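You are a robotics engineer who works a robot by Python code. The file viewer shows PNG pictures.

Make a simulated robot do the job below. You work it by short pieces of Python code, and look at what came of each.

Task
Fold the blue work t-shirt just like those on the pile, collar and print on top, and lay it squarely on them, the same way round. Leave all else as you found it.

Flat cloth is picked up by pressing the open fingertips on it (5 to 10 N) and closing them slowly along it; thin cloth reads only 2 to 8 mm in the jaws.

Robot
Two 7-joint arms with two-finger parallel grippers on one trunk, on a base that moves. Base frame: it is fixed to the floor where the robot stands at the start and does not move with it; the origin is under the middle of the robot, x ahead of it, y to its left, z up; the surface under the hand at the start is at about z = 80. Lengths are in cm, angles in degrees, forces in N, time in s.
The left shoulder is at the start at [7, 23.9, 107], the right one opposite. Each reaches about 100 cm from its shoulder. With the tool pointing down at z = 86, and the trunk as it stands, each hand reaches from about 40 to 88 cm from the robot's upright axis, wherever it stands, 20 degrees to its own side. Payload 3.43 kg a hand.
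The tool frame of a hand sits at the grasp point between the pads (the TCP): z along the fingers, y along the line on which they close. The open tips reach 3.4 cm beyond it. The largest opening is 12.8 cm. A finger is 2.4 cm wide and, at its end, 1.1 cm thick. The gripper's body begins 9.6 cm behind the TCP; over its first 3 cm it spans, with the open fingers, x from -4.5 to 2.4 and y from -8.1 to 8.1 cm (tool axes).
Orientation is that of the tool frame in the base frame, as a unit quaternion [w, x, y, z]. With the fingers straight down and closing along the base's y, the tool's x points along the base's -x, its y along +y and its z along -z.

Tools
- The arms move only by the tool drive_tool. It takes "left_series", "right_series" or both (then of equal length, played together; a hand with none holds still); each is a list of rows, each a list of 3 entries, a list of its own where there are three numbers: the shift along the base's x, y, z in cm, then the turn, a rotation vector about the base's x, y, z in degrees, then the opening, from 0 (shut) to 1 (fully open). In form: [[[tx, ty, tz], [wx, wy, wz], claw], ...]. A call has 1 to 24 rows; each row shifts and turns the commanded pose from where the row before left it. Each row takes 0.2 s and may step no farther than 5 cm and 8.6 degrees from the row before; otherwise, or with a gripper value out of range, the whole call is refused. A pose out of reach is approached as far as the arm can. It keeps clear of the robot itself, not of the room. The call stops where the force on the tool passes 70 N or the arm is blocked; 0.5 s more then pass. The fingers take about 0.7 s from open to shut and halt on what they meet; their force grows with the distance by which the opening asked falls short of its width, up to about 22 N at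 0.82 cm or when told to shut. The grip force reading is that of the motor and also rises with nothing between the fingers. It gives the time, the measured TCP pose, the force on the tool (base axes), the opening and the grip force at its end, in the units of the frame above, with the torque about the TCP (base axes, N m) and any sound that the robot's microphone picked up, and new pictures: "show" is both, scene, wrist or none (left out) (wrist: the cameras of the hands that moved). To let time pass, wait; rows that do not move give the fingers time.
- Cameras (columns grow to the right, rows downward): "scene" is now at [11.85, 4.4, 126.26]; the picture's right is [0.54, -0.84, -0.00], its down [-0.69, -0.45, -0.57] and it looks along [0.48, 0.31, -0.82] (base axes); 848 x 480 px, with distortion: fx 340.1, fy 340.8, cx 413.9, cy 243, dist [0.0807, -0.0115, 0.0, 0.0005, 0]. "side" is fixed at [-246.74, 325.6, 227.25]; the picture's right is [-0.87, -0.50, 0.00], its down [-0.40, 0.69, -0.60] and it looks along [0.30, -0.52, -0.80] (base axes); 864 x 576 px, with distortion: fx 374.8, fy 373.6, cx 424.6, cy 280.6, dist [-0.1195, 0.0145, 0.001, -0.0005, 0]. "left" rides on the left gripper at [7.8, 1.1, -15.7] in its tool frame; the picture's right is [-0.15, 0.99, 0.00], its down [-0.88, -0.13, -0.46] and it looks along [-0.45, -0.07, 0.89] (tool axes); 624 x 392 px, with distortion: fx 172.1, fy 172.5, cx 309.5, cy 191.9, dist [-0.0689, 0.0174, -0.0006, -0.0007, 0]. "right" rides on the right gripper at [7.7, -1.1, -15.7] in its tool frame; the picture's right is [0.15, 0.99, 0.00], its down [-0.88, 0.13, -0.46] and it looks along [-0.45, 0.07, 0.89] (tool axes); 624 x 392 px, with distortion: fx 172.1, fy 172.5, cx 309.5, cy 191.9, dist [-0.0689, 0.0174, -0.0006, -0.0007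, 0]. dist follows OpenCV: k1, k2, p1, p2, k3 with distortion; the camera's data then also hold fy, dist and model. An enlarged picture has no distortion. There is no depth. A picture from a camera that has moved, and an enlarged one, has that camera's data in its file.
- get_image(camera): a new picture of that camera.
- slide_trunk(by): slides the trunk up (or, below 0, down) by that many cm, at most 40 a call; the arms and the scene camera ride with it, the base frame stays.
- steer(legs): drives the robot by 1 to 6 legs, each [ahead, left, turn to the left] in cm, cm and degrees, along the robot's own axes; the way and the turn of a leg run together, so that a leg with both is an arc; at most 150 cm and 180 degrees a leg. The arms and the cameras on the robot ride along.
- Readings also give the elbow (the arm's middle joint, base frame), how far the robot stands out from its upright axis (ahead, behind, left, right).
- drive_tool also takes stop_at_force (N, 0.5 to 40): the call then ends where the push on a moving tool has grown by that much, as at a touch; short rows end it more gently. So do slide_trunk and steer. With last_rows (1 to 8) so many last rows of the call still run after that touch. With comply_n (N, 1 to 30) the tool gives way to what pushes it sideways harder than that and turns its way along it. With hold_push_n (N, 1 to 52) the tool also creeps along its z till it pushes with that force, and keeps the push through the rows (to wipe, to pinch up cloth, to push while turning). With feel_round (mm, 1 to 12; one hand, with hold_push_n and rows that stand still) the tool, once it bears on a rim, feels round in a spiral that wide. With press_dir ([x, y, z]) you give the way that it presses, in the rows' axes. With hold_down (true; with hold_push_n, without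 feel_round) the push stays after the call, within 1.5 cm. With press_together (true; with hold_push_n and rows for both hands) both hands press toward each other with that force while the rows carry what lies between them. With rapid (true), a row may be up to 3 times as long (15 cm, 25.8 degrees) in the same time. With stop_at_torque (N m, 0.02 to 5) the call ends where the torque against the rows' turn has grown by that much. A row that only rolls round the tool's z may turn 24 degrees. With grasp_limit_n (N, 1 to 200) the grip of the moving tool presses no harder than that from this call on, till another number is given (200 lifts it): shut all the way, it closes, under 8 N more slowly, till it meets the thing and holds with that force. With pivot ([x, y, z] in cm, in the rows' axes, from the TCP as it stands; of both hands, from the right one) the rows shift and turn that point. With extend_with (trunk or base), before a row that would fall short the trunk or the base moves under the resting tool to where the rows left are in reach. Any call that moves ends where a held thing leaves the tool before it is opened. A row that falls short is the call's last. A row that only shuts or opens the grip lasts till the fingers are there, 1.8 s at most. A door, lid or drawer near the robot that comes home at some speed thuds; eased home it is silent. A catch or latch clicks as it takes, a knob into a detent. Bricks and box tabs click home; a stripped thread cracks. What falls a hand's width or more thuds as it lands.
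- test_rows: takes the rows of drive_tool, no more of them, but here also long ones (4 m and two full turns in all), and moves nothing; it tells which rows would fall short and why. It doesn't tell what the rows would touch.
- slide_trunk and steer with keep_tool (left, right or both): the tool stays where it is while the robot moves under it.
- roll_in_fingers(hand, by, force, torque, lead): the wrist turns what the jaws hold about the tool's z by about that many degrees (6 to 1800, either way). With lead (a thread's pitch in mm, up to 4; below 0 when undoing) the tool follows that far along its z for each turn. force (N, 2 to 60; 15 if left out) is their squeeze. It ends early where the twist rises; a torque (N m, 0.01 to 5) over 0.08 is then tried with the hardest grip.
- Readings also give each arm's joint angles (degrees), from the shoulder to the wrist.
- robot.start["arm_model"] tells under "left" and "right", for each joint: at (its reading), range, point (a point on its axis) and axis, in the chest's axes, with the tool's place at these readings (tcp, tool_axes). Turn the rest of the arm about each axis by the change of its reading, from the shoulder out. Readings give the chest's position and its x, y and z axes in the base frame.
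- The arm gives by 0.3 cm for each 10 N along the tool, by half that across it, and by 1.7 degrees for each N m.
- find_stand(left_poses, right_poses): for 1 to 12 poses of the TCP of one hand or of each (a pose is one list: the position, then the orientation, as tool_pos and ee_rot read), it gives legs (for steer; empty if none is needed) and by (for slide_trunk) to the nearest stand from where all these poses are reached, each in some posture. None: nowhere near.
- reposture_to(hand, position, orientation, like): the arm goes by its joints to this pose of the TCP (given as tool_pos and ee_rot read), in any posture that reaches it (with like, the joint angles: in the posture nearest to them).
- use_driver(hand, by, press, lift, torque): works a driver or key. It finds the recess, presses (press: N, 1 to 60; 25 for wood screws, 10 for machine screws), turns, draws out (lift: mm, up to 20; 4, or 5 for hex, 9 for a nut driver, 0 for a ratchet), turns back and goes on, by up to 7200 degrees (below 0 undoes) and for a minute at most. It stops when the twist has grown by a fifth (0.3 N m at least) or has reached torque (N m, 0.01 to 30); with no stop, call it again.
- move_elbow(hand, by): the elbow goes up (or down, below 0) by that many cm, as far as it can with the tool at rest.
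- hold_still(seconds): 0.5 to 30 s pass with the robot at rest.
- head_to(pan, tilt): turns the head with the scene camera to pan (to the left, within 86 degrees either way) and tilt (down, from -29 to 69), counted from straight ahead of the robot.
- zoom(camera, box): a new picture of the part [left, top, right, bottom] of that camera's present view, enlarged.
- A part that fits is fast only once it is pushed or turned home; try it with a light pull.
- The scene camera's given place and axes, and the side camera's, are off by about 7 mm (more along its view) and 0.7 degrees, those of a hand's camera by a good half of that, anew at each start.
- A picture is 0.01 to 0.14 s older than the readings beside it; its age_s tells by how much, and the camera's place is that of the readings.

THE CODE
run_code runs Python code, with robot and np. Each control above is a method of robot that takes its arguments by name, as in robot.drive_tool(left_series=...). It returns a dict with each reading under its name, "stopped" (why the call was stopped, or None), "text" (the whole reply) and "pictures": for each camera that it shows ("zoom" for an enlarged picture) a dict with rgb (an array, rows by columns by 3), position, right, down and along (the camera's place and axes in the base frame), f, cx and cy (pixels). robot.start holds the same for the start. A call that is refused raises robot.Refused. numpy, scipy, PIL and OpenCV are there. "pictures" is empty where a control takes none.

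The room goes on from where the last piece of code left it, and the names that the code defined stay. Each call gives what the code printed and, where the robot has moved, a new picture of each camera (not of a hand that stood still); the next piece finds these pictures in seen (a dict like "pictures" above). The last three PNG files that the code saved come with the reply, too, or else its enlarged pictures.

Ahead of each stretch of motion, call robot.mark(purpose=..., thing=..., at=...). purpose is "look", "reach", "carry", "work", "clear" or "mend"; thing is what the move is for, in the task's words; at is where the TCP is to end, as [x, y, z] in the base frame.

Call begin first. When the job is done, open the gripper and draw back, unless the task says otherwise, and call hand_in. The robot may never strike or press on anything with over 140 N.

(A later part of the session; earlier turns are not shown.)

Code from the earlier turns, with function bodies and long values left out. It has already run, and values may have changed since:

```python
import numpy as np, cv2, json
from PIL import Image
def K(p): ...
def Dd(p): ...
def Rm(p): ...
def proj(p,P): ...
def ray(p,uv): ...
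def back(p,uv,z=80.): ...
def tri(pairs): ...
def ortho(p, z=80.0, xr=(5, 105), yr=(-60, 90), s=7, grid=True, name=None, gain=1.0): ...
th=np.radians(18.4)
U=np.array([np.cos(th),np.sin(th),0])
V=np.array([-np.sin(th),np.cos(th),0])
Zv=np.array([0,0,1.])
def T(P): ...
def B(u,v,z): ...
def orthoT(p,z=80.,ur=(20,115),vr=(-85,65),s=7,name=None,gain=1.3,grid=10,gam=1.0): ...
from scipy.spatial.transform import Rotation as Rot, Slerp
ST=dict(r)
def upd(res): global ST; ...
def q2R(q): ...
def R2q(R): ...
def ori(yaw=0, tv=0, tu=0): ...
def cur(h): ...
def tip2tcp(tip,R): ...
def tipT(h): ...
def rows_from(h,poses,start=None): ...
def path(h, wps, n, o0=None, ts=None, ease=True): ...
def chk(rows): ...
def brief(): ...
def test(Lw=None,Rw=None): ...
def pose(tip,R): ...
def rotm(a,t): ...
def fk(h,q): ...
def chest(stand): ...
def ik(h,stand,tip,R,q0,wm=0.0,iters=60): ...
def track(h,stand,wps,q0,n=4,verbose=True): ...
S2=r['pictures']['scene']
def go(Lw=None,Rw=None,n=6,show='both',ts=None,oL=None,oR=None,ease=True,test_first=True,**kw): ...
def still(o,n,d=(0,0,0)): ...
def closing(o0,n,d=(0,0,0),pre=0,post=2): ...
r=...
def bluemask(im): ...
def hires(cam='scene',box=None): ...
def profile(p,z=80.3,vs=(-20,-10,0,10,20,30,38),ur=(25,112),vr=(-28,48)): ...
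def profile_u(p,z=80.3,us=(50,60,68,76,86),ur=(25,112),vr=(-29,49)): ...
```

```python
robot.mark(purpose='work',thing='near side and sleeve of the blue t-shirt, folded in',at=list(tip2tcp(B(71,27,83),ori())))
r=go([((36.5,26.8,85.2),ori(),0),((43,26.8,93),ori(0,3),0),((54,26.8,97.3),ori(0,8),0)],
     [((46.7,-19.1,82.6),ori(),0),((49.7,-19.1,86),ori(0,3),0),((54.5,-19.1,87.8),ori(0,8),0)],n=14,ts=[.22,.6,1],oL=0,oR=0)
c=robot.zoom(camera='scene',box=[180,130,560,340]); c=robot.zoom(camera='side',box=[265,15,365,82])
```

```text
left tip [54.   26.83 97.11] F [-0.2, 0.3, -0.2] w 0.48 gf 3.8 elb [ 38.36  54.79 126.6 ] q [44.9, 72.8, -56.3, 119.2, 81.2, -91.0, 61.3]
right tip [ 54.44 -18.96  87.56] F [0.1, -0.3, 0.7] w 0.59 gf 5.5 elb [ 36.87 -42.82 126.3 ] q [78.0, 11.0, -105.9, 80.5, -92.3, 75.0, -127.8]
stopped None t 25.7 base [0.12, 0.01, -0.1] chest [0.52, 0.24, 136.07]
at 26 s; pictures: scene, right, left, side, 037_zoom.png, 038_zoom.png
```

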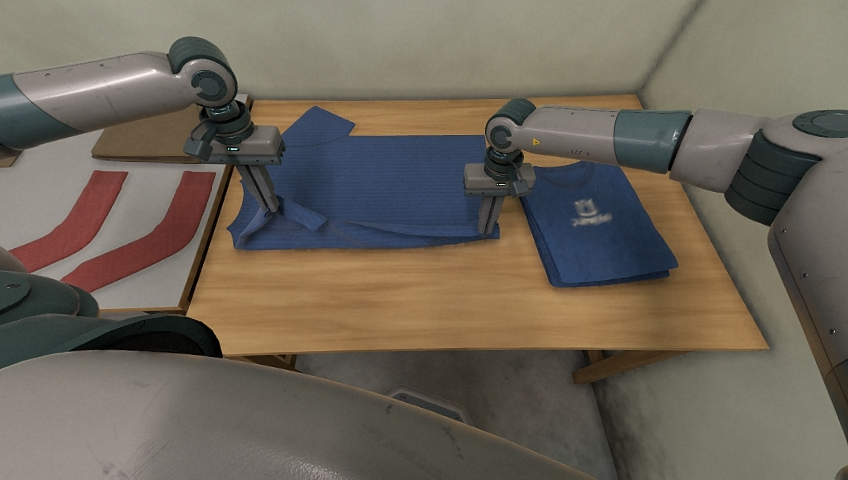

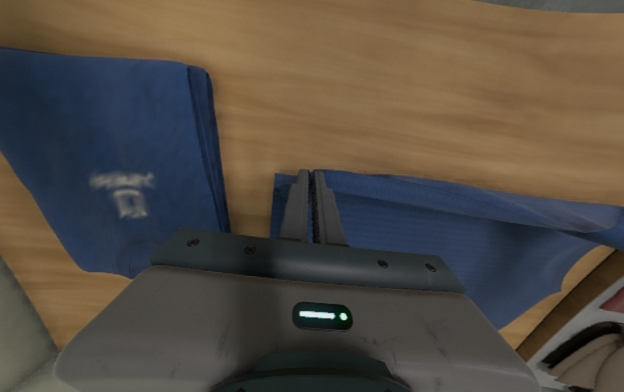

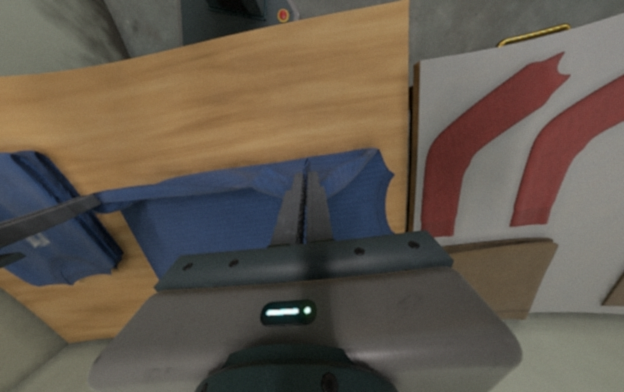

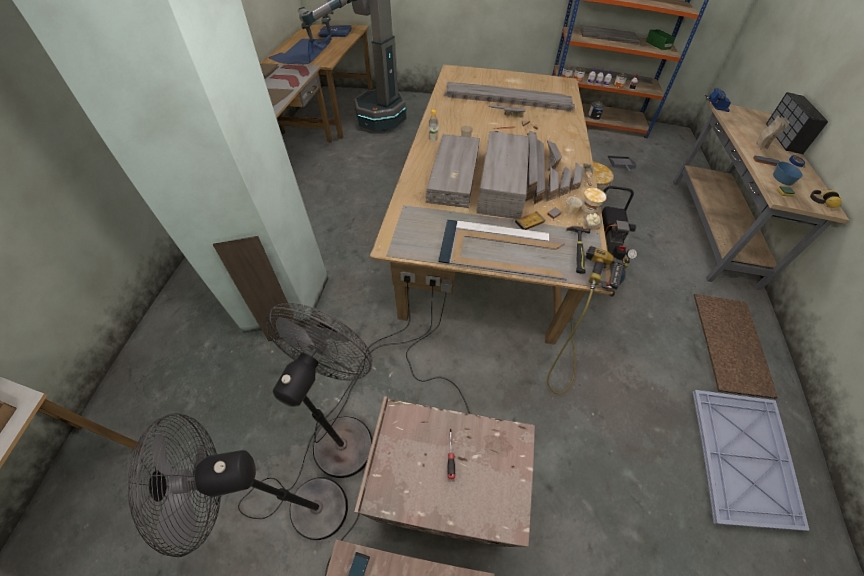

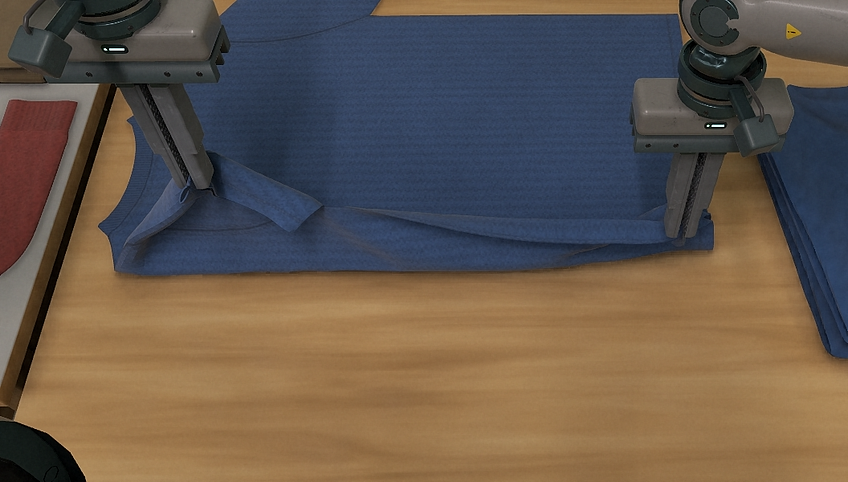

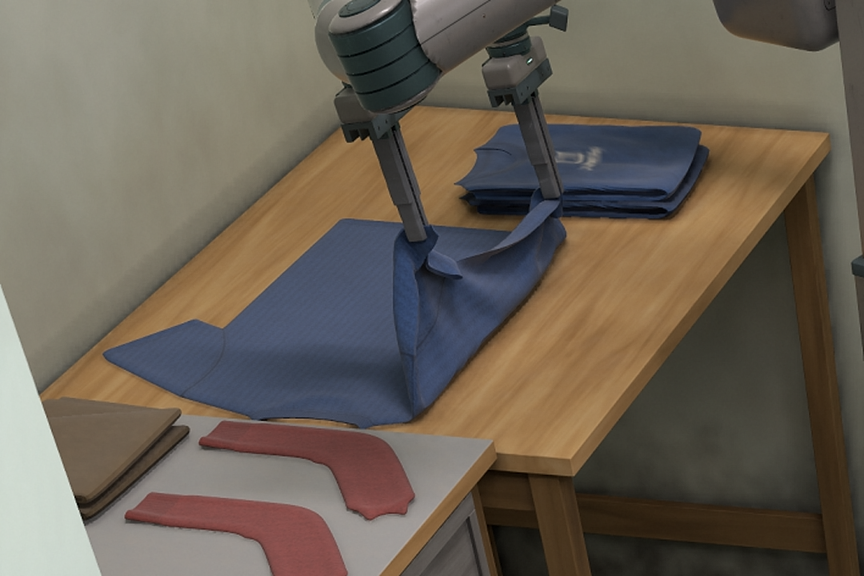

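```python
zz=robot.zoom(camera='side',box=[300,0,440,140])['pictures']['zoom']
im=zz['rgb'].copy()
for x in (-20,-10,0,10,20,30):
    for y,zc in ((0,80),(9,80),(0,25)):
        uv=proj(zz,[[x,y,zc]])[0].astype(int); cv2.circle(im,tuple(uv.tolist()),3,(255,0,0) if y==0 else (0,255,0),-1); cv2.putText(im,str(x),(int(uv[0]),int(uv[1])-5),0,.4,(255,255,0),1)
Image.fromarray(im).save('t0.png')
qL=ST['left_joint angles']; qR=ST['right_joint angles']
for stand in [(20,3,0,136),(20,3,0,128)]:
    print(stand)
    track('left',stand,[((54,27,97),ori(0,8)),((71,27,85),ori(0,35)),((71,27,85),ori(0,45)),((90,27,90),ori(0,0)),((103,27.5,80),ori(0,-14)),((82,27,97),ori(0,-35)),((64,27,85),ori(0,-45))],qL)
    track('right',stand,[((54.5,-19,87.6),ori(0,8)),((61,-19,85),ori(0,55)),((80,-20,90),ori(0,0)),((91.7,-20.5,80),ori(0,0)),((75,-19,85),ori(0,-45))],qR)
```

```text
(20, 3, 0, 136)
  l [54 27 97] err 0.01 marg 4 j4 [  51.   53.  -69.  140.   75. -101.   82.] elb [ 49.  59. 119.]
  l [71 27 85] err 0.00 marg 14 j6 [  60.   31.  -83.   71.   91. -101.   41.] elb [ 61.  46. 117.]
  l [71 27 85] err 0.00 marg 14 j6 [  67.   24. -100.   56.  107. -101.   31.] elb [ 64.  41. 120.]
  l [90 27 90] err 0.00 marg 42 j6 [ 77.  31. -97.  72.  84. -73.  43.] elb [ 64.  46. 127.]
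  l [103.   27.5  80. ] err 0.00 marg 27 j4 [ 67.  13. -94.  29.  82. -53.  20.] elb [ 66.  34. 120.]
  l [82 27 97] err 0.00 marg 21 j4 [ 69.  51. -93. 123.  33. -74.  82.] elb [ 55.  58. 125.]
  l [64 27 85] err 0.00 marg 10 j4 [  41.   53. -105.  134.  -16.  -83.  101.] elb [ 45.  59. 114.]
  r [ 54.5 -19.   87.6] err 0.01 marg 12 j4 [  71.   49. -109.  132. -115.   75.  -92.] elb [ 56. -51. 125.]
  r [ 61 -19  85] err 0.00 marg 15 j6 [  64.   28. -103.   70.  -66.  100. -139.] elb [ 62. -38. 118.]
  r [ 80 -20  90] err 0.00 marg 41 j6 [  76.   40.  -99.   96. -103.   74. -121.] elb [ 61. -46. 127.]
  r [ 91.7 -20.5  80. ] err 0.00 marg 26 j7 [  69.   24.  -97.   55.  -98.   66. -146.] elb [ 65. -35. 121.]
  r [ 75 -19  85] err 4.83 marg 1 j5 [  87.   24. -146.  122. -163.   75.  -45.] elb [ 67. -37. 131.]
(20, 3, 0, 128)
  l [54 27 97] err 0.39 marg 1 j4 [  66.   54.  -70.  143.   90. -101.   87.] elb [ 53.  60. 118.]
  l [71 27 85] err 0.00 marg 14 j6 [  70.   35.  -90.   80.  101. -101.   46.] elb [ 62.  49. 116.]
  l [71 27 85] err 0.00 marg 14 j6 [  77.   28. -106.   67.  116. -101.   37.] elb [ 65.  44. 118.]
  l [90 27 90] err 0.00 marg 40 j6 [  87.   33. -104.   77.   91.  -75.   45.] elb [ 65.  47. 126.]
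  l [103.   27.5  80. ] err 0.00 marg 43 j2 [  77.   20. -103.   47.   85.  -57.   30.] elb [ 67.  39. 118.]
  l [82 27 97] err 0.00 marg 17 j4 [  86.   51. -102.  127.   44.  -74.   85.] elb [ 56.  58. 126.]
  l [64 27 85] err 1.64 marg 1 j4 [  61.   52. -120.  143.   -8.  -90.  108.] elb [ 51.  59. 113.]
  r [ 54.5 -19.   87.6] err 0.01 marg 5 j4 [  80.   50. -107.  139. -105.   79.  -90.] elb [ 56. -52. 122.]
  r [ 61 -19  85] err 0.00 marg 15 j6 [  73.   32. -106.   81.  -60.  100. -133.] elb [ 63. -41. 116.]
  r [ 80 -20  90] err 0.00 marg 38 j6 [  86.   41. -101.  101.  -96.   77. -120.] elb [ 61. -47. 125.]
  r [ 91.7 -20.5  80. ] err 0.00 marg 31 j7 [  77.   28. -101.   65.  -94.   70. -141.] elb [ 65. -38. 119.]
  r [ 75 -19  85] err 2.92 marg 1 j5 [  87.   39. -131.  132. -163.   78.  -62.] elb [ 62. -46. 124.]
at 27 s; pictures: t0.png
```

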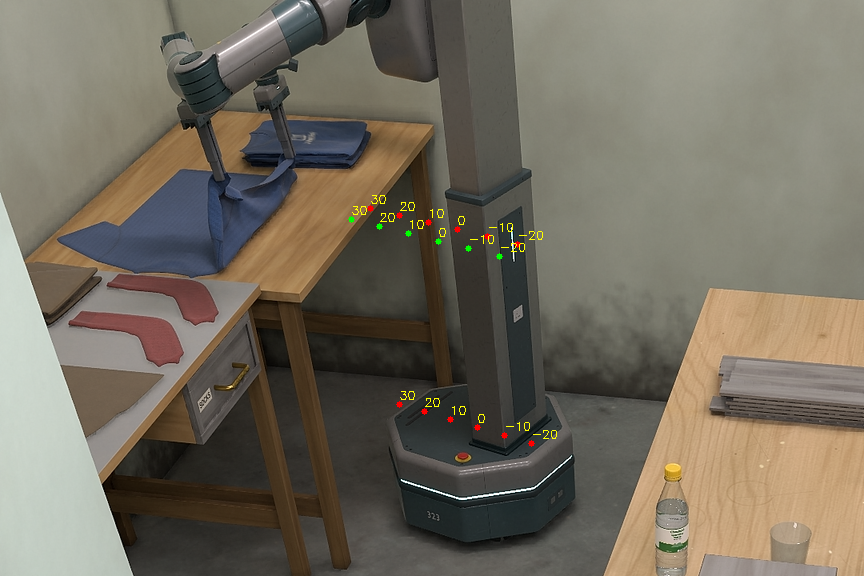

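```python
r=go([((59,26.8,96.6),ori(0,16),0)],[((56.3,-19.1,87.6),ori(0,16),0)],n=4,oL=0,oR=0,show='none')
def leg_to(u,v,hd):
    x,y,h=ST['robot x, y, heading']; tg=B(u,v,0); dth=np.radians(np.degrees(th)+hd-h)
    d=Rot.from_euler('z',-h,degrees=True).apply(tg-np.array([x,y,0]))[:2]
    if abs(dth)>1e-4:
        s=np.sin(dth)/dth; c=(1-np.cos(dth))/dth; d=np.linalg.solve([[s,-c],[c,s]],d)
    return [float(d[0]),float(d[1]),float(np.degrees(dth))]
lg=leg_to(19.5,3,0); print(lg)
r=upd(robot.steer(legs=[lg],keep_tool='both')); brief(); print(T([ST['robot x, y, heading'][:2]+[0]]))
```

```text
left tip [58.98 26.84 96.5 ] F [-0.2, 0.3, -0.1] w 0.48 gf 3.8 elb [ 42.22  50.88 124.4 ] q [50.9, 65.1, -58.2, 102.0, 86.3, -98.7, 51.7]
right tip [ 56.35 -19.06  87.56] F [-0.3, -0.5, 0.9] w 0.59 gf 5.6 elb [ 38.35 -38.68 125.4 ] q [76.8, 5.1, -104.5, 65.0, -84.8, 82.2, -138.5]
stopped None t 27.8 base [0.12, 0.01, -0.1] chest [0.6, 0.28, 136.02]
[18.72537475682547, 6.131278146089321, 18.500000000000004]
left tip [58.79 26.53 96.63] F [-0.4, -0.1, 0.2] w 0.48 gf 3.1 elb [ 51.38  56.57 117.8 ] q [51.4, 47.8, -63.9, 125.1, 82.5, -105.9, 72.9]
right tip [ 56.01 -19.48  87.6 ] F [-0.1, -0.3, 1.1] w 0.59 gf 5.5 elb [ 56.79 -49.77 127.  ] q [75.8, 46.0, -112.0, 122.6, -100.6, 72.2, -101.9]
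stopped None t 32.5 base [17.23, 9.0, 18.2] chest [17.68, 8.93, 135.97]
[[19.19  3.1   0.  ]]
at 32 s; pictures: scene, right, left, side
```

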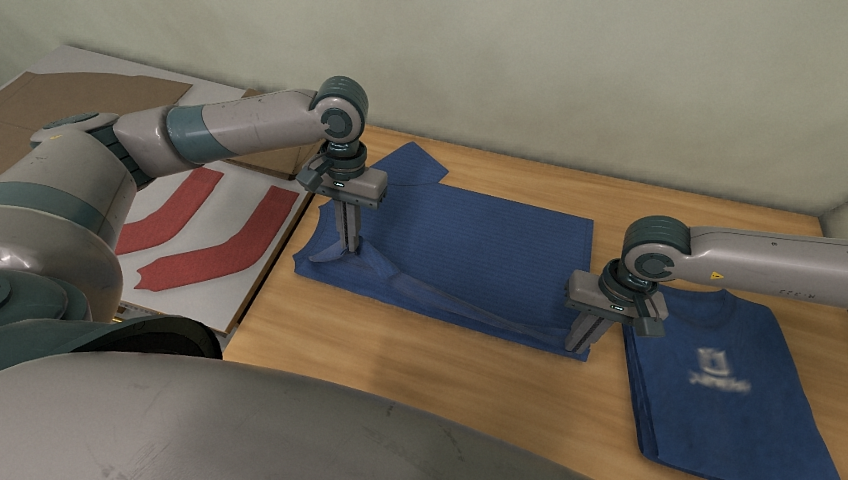

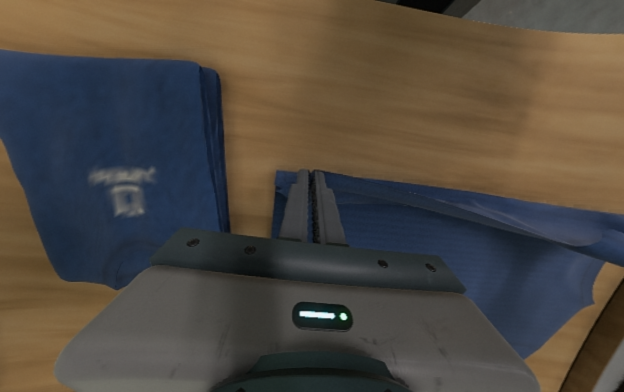

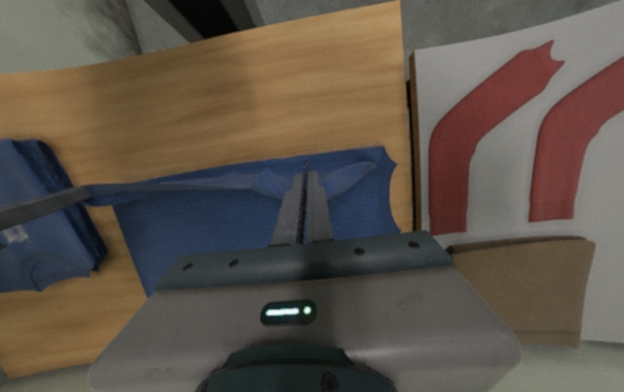

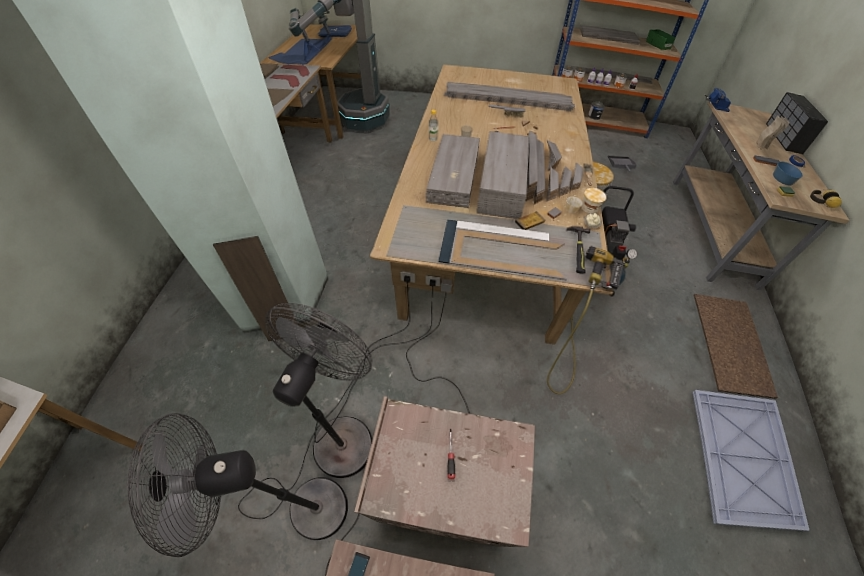

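```python
r=upd(robot.head_to(pan=0,tilt=60))
r=go([((66.5,26.7,93),ori(0,32),0),((71.5,26.7,86),ori(0,45),0)],[((59,-19.3,87.2),ori(0,36),0),((61.2,-19.3,85.2),ori(0,55),0)],n=10,ts=[.5,1],oL=0,oR=0)
S=r['pictures']['scene']; print(profile(S,80.5,vs=(-22,-15,-10,0,10,20,30,38,41)))
orthoT(S,80.5,name='t0.png',ur=(40,112),vr=(-35,55),s=10)
c=robot.zoom(camera='side',box=[265,15,365,82])['pictures']['zoom']; Image.fromarray(c['rgb']).save('t1.png')
```

```text
left tip [71.52 26.8  86.  ] F [-0.4, -0.2, -0.2] w 0.48 gf 4.1 elb [ 62.52  41.59 118.4 ] q [64.0, 24.5, -88.8, 55.8, 99.4, -106.7, 33.1]
right tip [ 61.19 -19.21  85.21] F [-0.7, -1.5, 0.7] w 0.59 gf 5.6 elb [ 62.26 -38.1  120.2 ] q [67.9, 27.4, -109.1, 70.1, -62.3, 97.1, -140.4]
stopped None t 37.9 base [17.23, 9.0, 18.2] chest [17.89, 9.01, 135.98]
{-22: (np.float64(57.1), np.float64(93.9)), -15: (np.float64(56.5), np.float64(92.4)), -10: (np.float64(56.3), np.float64(92.4)), 0: (np.float64(56.1), np.float64(92.4)), 10: (np.float64(56.1), np.float64(92.4)), 20: (np.float64(56.7), np.float64(99.9)), 30: (np.float64(56.8), np.float64(104.6)), 38: (np.float64(56.9), np.float64(111.4)), 41: (np.float64(57.0), np.float64(85.9))}
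at 38 s; pictures: scene, right, left, side, t0.png, t1.png
```

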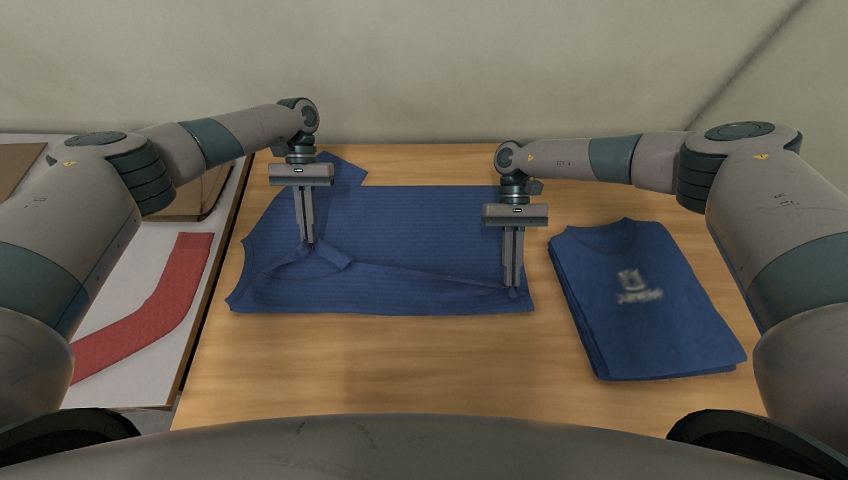

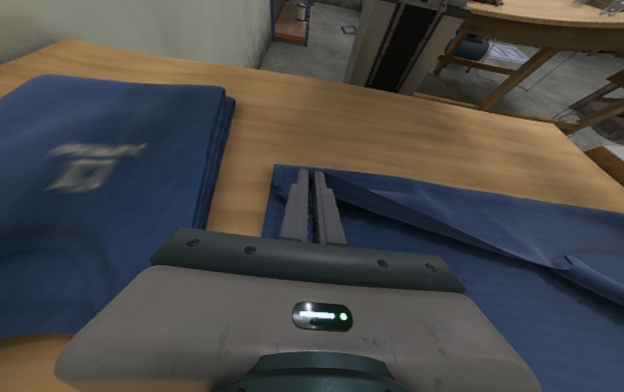

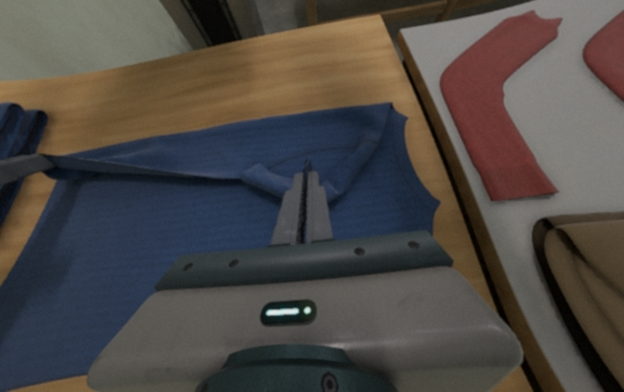

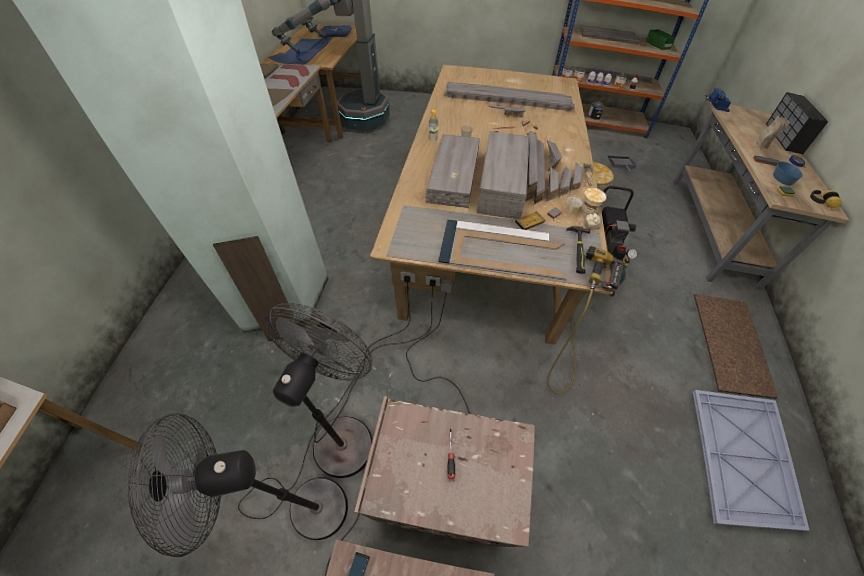

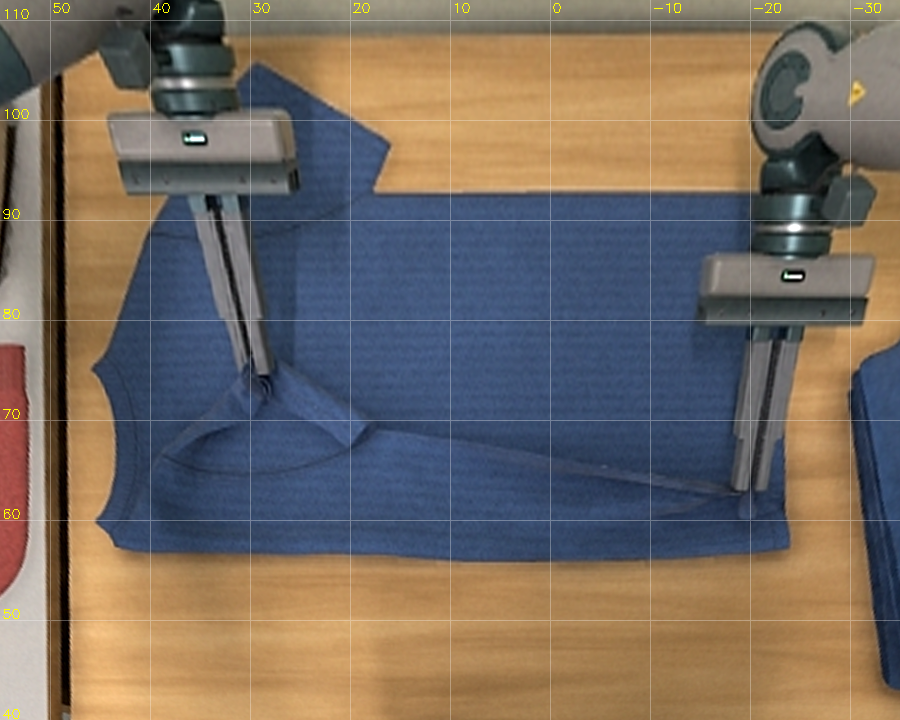

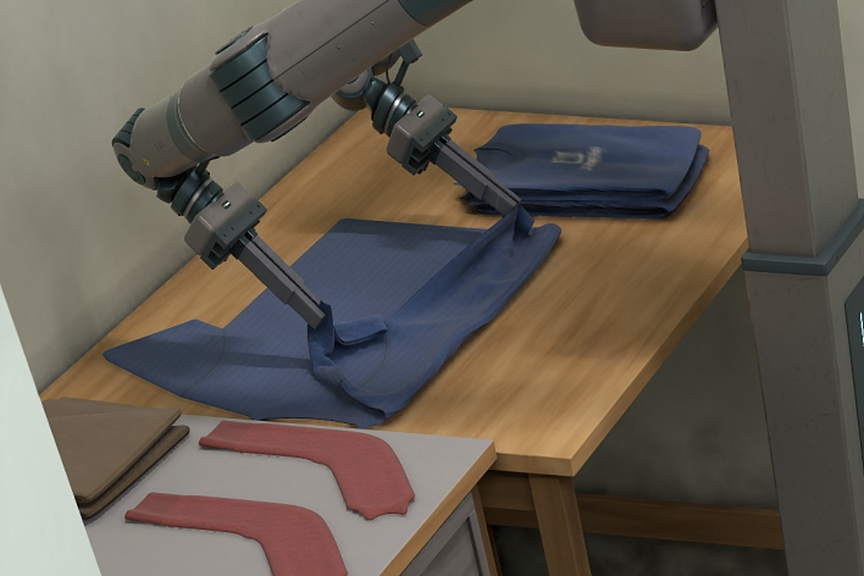

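```python
print(T(back(S2,[[240,249],[270,249],[330,248],[400,247],[450,244],[497,238]],80.6)))
c=robot.zoom(camera='scene',box=[215,215,385,325]); c=robot.zoom(camera='scene',box=[420,250,550,325]); c=robot.zoom(camera='left',box=[210,90,430,230])
```

```text
[[ 53.35  40.26  80.6 ]
 [ 53.28  33.18  80.6 ]
 [ 53.42  18.74  80.6 ]
 [ 53.56   1.5   80.6 ]
 [ 54.31 -10.95  80.6 ]
 [ 55.94 -22.81  80.6 ]]
at 38 s; pictures: 050_zoom.png, 051_zoom.png, 052_zoom.png
```

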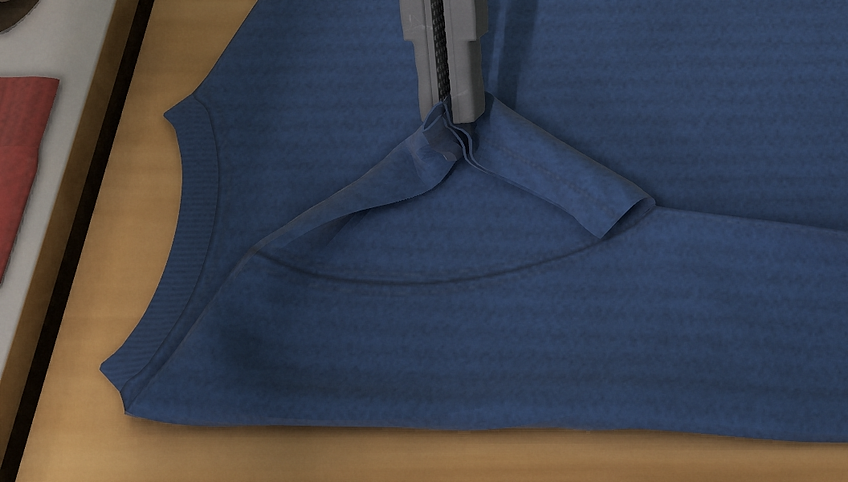

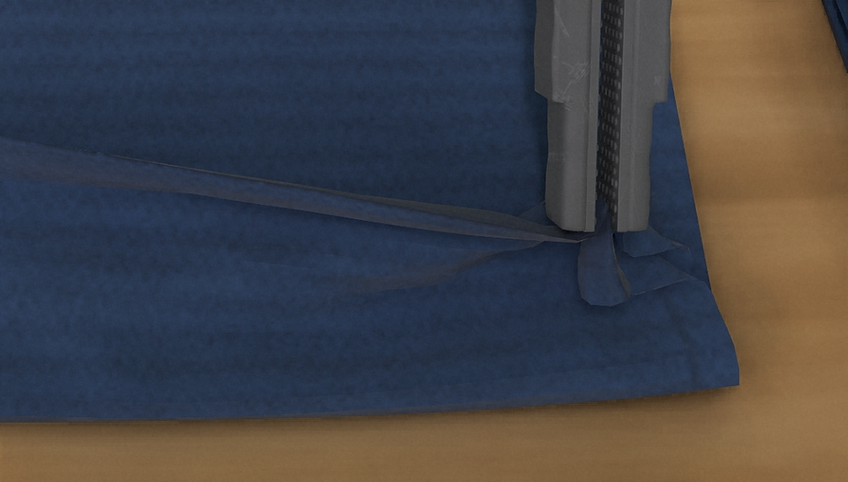

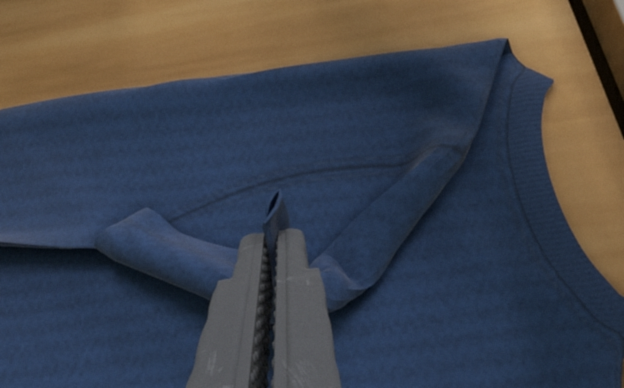

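```python
for tl,tr in ((45,60),(50,65),(55,70)):
    t=test([((62,26.8,90),ori(0,tl)),((54.5,26.8,96.3),ori(0,tl+5)),((62,26.8,89.5),ori(0,tl+3)),((69,26.8,82.8),ori(0,tl)),((72.5,26.8,82.6),ori(0,tl))],
           [((57,-19.3,86),ori(0,tr)),((53,-19.3,86.5),ori(0,tr+5)),((55.5,-19.3,84.8),ori(0,tr)),((58,-19.3,83),ori(0,tr)),((61.5,-19.3,82.8),ori(0,tr))])
qL=ST['left_joint angles']; qR=ST['right_joint angles']
for stand in [(19.2,3.1,0,136),(19.2,3.1,0,126)]:
    print(stand)
    track('left',stand,[((71.5,27,86),ori(0,45)),((54.5,27,96.3),ori(0,60)),((72.5,27,82.6),ori(0,55))],qL)
    track('right',stand,[((61,-19,85),ori(0,55)),((53,-19,86.5),ori(0,70)),((61.5,-19,82.8),ori(0,65))],qR)
```

```text
every row is in reach
every row is in reach
left hand would fall short: row 5 (row 5: joint 6 at its end (1 is at the shoulder); short by 1.3 cm and 0.0 degrees; the last pose is in reach with the trunk moved by -5.0 cm; with extend_with the robot looks for a place from which the rows are in reach)
(19.2, 3.1, 0, 136)
  l [71.5 27.  86. ] err 0.00 marg 13 j6 [  68.   23. -100.   53.  108. -102.   30.] elb [ 64.  41. 121.]
  l [54.5 27.  96.3] err 0.00 marg 15 j6 [  74.   38. -108.   92.  124. -100.   52.] elb [ 60.  51. 126.]
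  l [72.5 27.  82.6] err 1.27 marg 4 j6 [  64.    3. -132.   11.  134. -111.    5.] elb [ 64.  27. 116.]
  r [ 61 -19  85] err 0.00 marg 17 j6 [  67.   27. -109.   68.  -62.   98. -142.] elb [ 62. -37. 120.]
  r [ 53.  -19.   86.5] err 0.00 marg 15 j6 [  66.   27. -116.   72.  -52.  100. -141.] elb [ 62. -38. 118.]
  r [ 61.5 -19.   82.8] err 0.01 marg 13 j6 [  68.   14. -130.   46.  -43.  102. -158.] elb [ 64. -29. 118.]
(19.2, 3.1, 0, 126)
  l [71.5 27.  86. ] err 0.00 marg 12 j6 [  79.   28. -106.   66.  118. -103.   37.] elb [ 65.  44. 118.]
  l [54.5 27.  96.3] err 0.00 marg 16 j6 [  89.   40. -114.  101.  135.  -99.   55.] elb [ 61.  52. 124.]
  l [72.5 27.  82.6] err 0.01 marg 9 j6 [  80.   13. -133.   41.  139. -106.   18.] elb [ 67.  35. 117.]
  r [ 61 -19  85] err 0.00 marg 15 j6 [  76.   32. -109.   81.  -57.  100. -133.] elb [ 63. -41. 116.]
  r [ 53.  -19.   86.5] err 0.00 marg 15 j6 [  76.   32. -118.   87.  -45.  100. -133.] elb [ 62. -41. 116.]
  r [ 61.5 -19.   82.8] err 0.00 marg 14 j6 [  80.   22. -129.   66.  -41.  101. -148.] elb [ 66. -34. 117.]
at 38 s; pictures: scene, side
```

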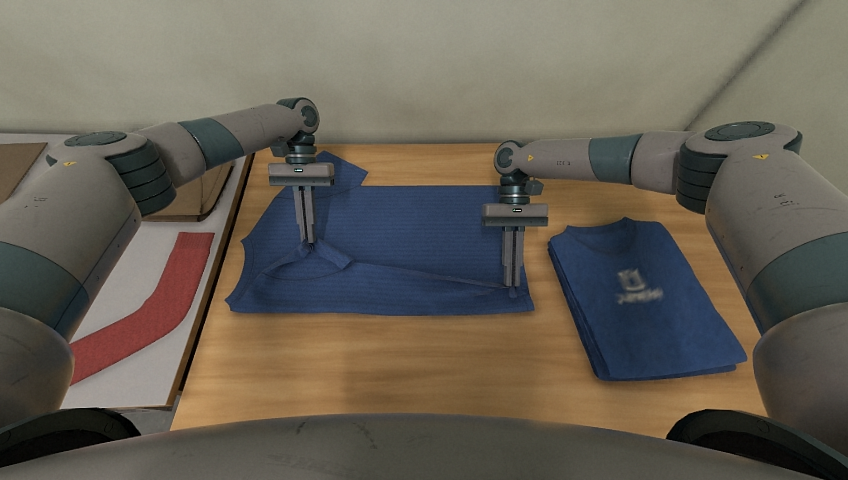

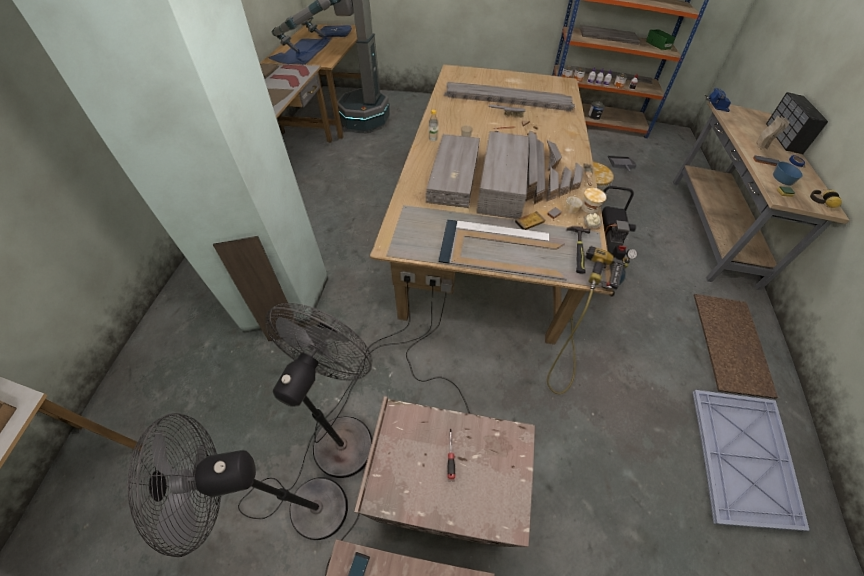

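```python
robot.mark(purpose='mend',thing='near side fold of the blue t-shirt, rolled too far in',at=list(tip2tcp(B(54,26.8,97.3),ori(0,62))))
r=go([((63,26.8,91.5),ori(0,54),0),((53.8,26.8,97.3),ori(0,62),0)],[((57,-19.3,86.5),ori(0,63),0),((52.8,-19.3,87.4),ori(0,70),0)],n=9,ts=[.5,1],oL=0,oR=0)
S=r['pictures']['scene']; print(profile(S,80.5,vs=(-22,-15,-10,0,10,20,30,38,41)))
orthoT(S,80.5,name='t0.png',ur=(40,112),vr=(-35,55),s=10)
c=robot.zoom(camera='side',box=[280,25,355,75])['pictures']['zoom']; Image.fromarray(c['rgb']).save('t1.png')
```

```text
left tip [53.78 26.83 97.29] F [-1.1, 0.2, -0.2] w 0.48 gf 3.7 elb [ 58.69  51.92 123.4 ] q [69.8, 40.2, -100.0, 94.7, 122.9, -104.2, 56.0]
right tip [ 52.73 -19.32  87.45] F [-0.2, -1.7, 0.0] w 0.59 gf 5.5 elb [ 60.33 -39.46 117.6 ] q [63.3, 29.5, -109.8, 75.2, -55.0, 102.9, -136.9]
stopped None t 40.4 base [17.23, 9.0, 18.2] chest [17.79, 9.01, 135.96]
{-22: (np.float64(52.5), np.float64(71.2)), -15: (np.float64(54.8), np.float64(92.4)), -10: (np.float64(54.7), np.float64(92.4)), 0: (np.float64(54.7), np.float64(92.4)), 10: (np.float64(54.8), np.float64(92.4)), 20: (np.float64(56.1), np.float64(99.8)), 30: (np.float64(56.6), np.float64(104.7)), 38: (np.float64(56.2), np.float64(79.7)), 41: (np.float64(56.8), np.float64(93.7))}
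at 41 s; pictures: scene, right, left, side, t0.png, t1.png
```

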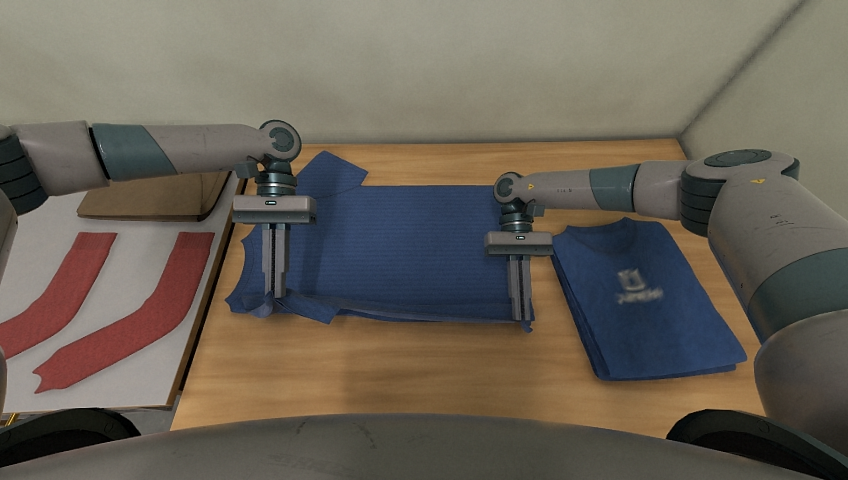

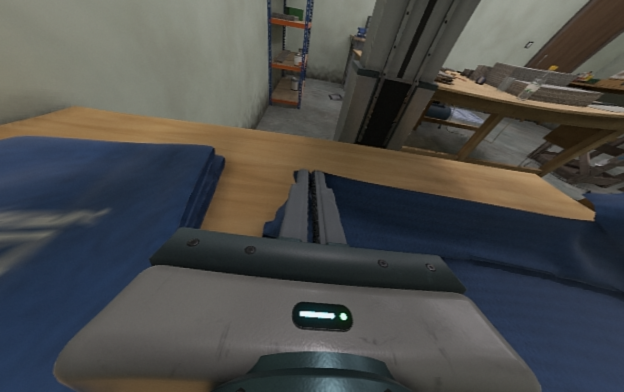

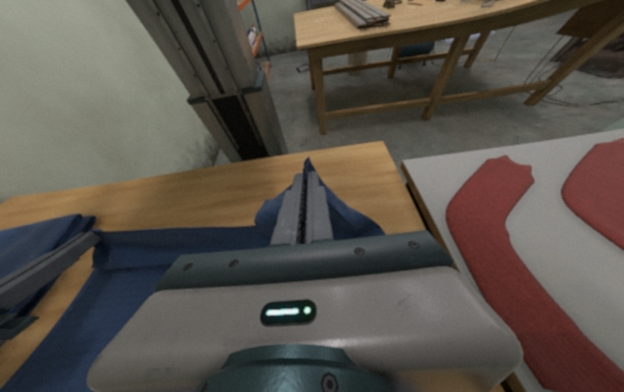

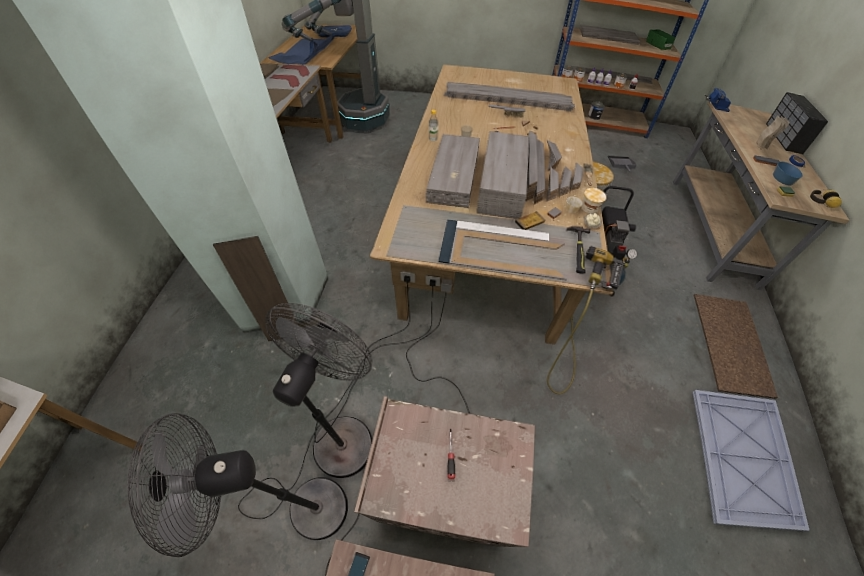

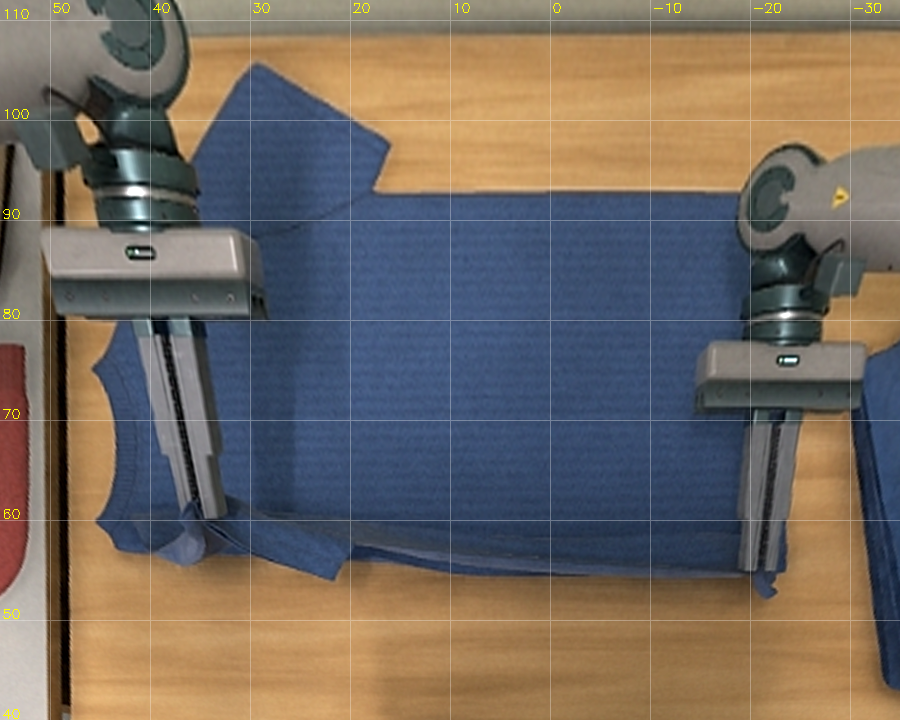

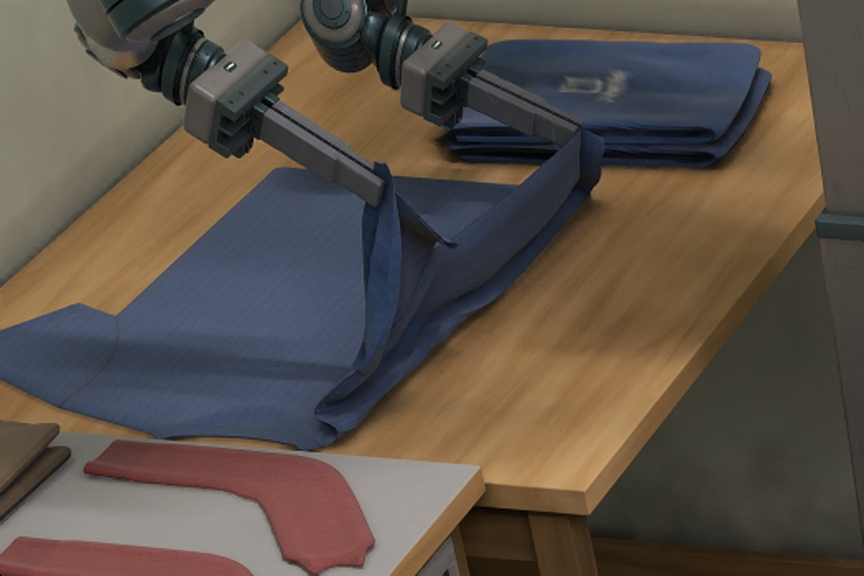

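```python
r=go([((44,26.8,98.6),ori(0,58),0)],[((49.3,-19.3,87.3),ori(0,66),0)],n=6,oL=0,oR=0)
S=r['pictures']['scene']; print(profile(S,80.5,vs=(-22,-15,-10,0,10,20,30,38,41)))
orthoT(S,80.5,name='t0.png',ur=(40,112),vr=(-35,55),s=10)
c=robot.zoom(camera='side',box=[280,25,355,75])['pictures']['zoom']; Image.fromarray(c['rgb']).save('t1.png')
```

```text
left tip [44.   26.79 98.62] F [-0.4, 0.6, -0.2] w 0.48 gf 3.5 elb [ 55.02  56.42 124.2 ] q [69.0, 47.9, -101.6, 116.7, 119.0, -94.0, 67.1]
right tip [ 49.33 -19.27  87.3 ] F [0.1, -2.8, -0.2] w 0.59 gf 5.5 elb [ 59.29 -42.28 118.7 ] q [64.3, 33.6, -111.0, 86.5, -57.7, 95.3, -131.9]
stopped None t 43.3 base [17.23, 9.0, 18.2] chest [17.78, 9.0, 135.93]
{-22: (np.float64(49.1), np.float64(66.3)), -15: (np.float64(50.2), np.float64(92.4)), -10: (np.float64(50.0), np.float64(92.4)), 0: (np.float64(49.6), np.float64(92.4)), 10: (np.float64(50.0), np.float64(92.4)), 20: (np.float64(50.2), np.float64(99.8)), 30: (np.float64(46.4), np.float64(104.7)), 38: (np.float64(57.2), np.float64(91.9)), 41: (np.float64(51.0), np.float64(87.7))}
at 44 s; pictures: scene, right, left, side, t0.png, t1.png
```

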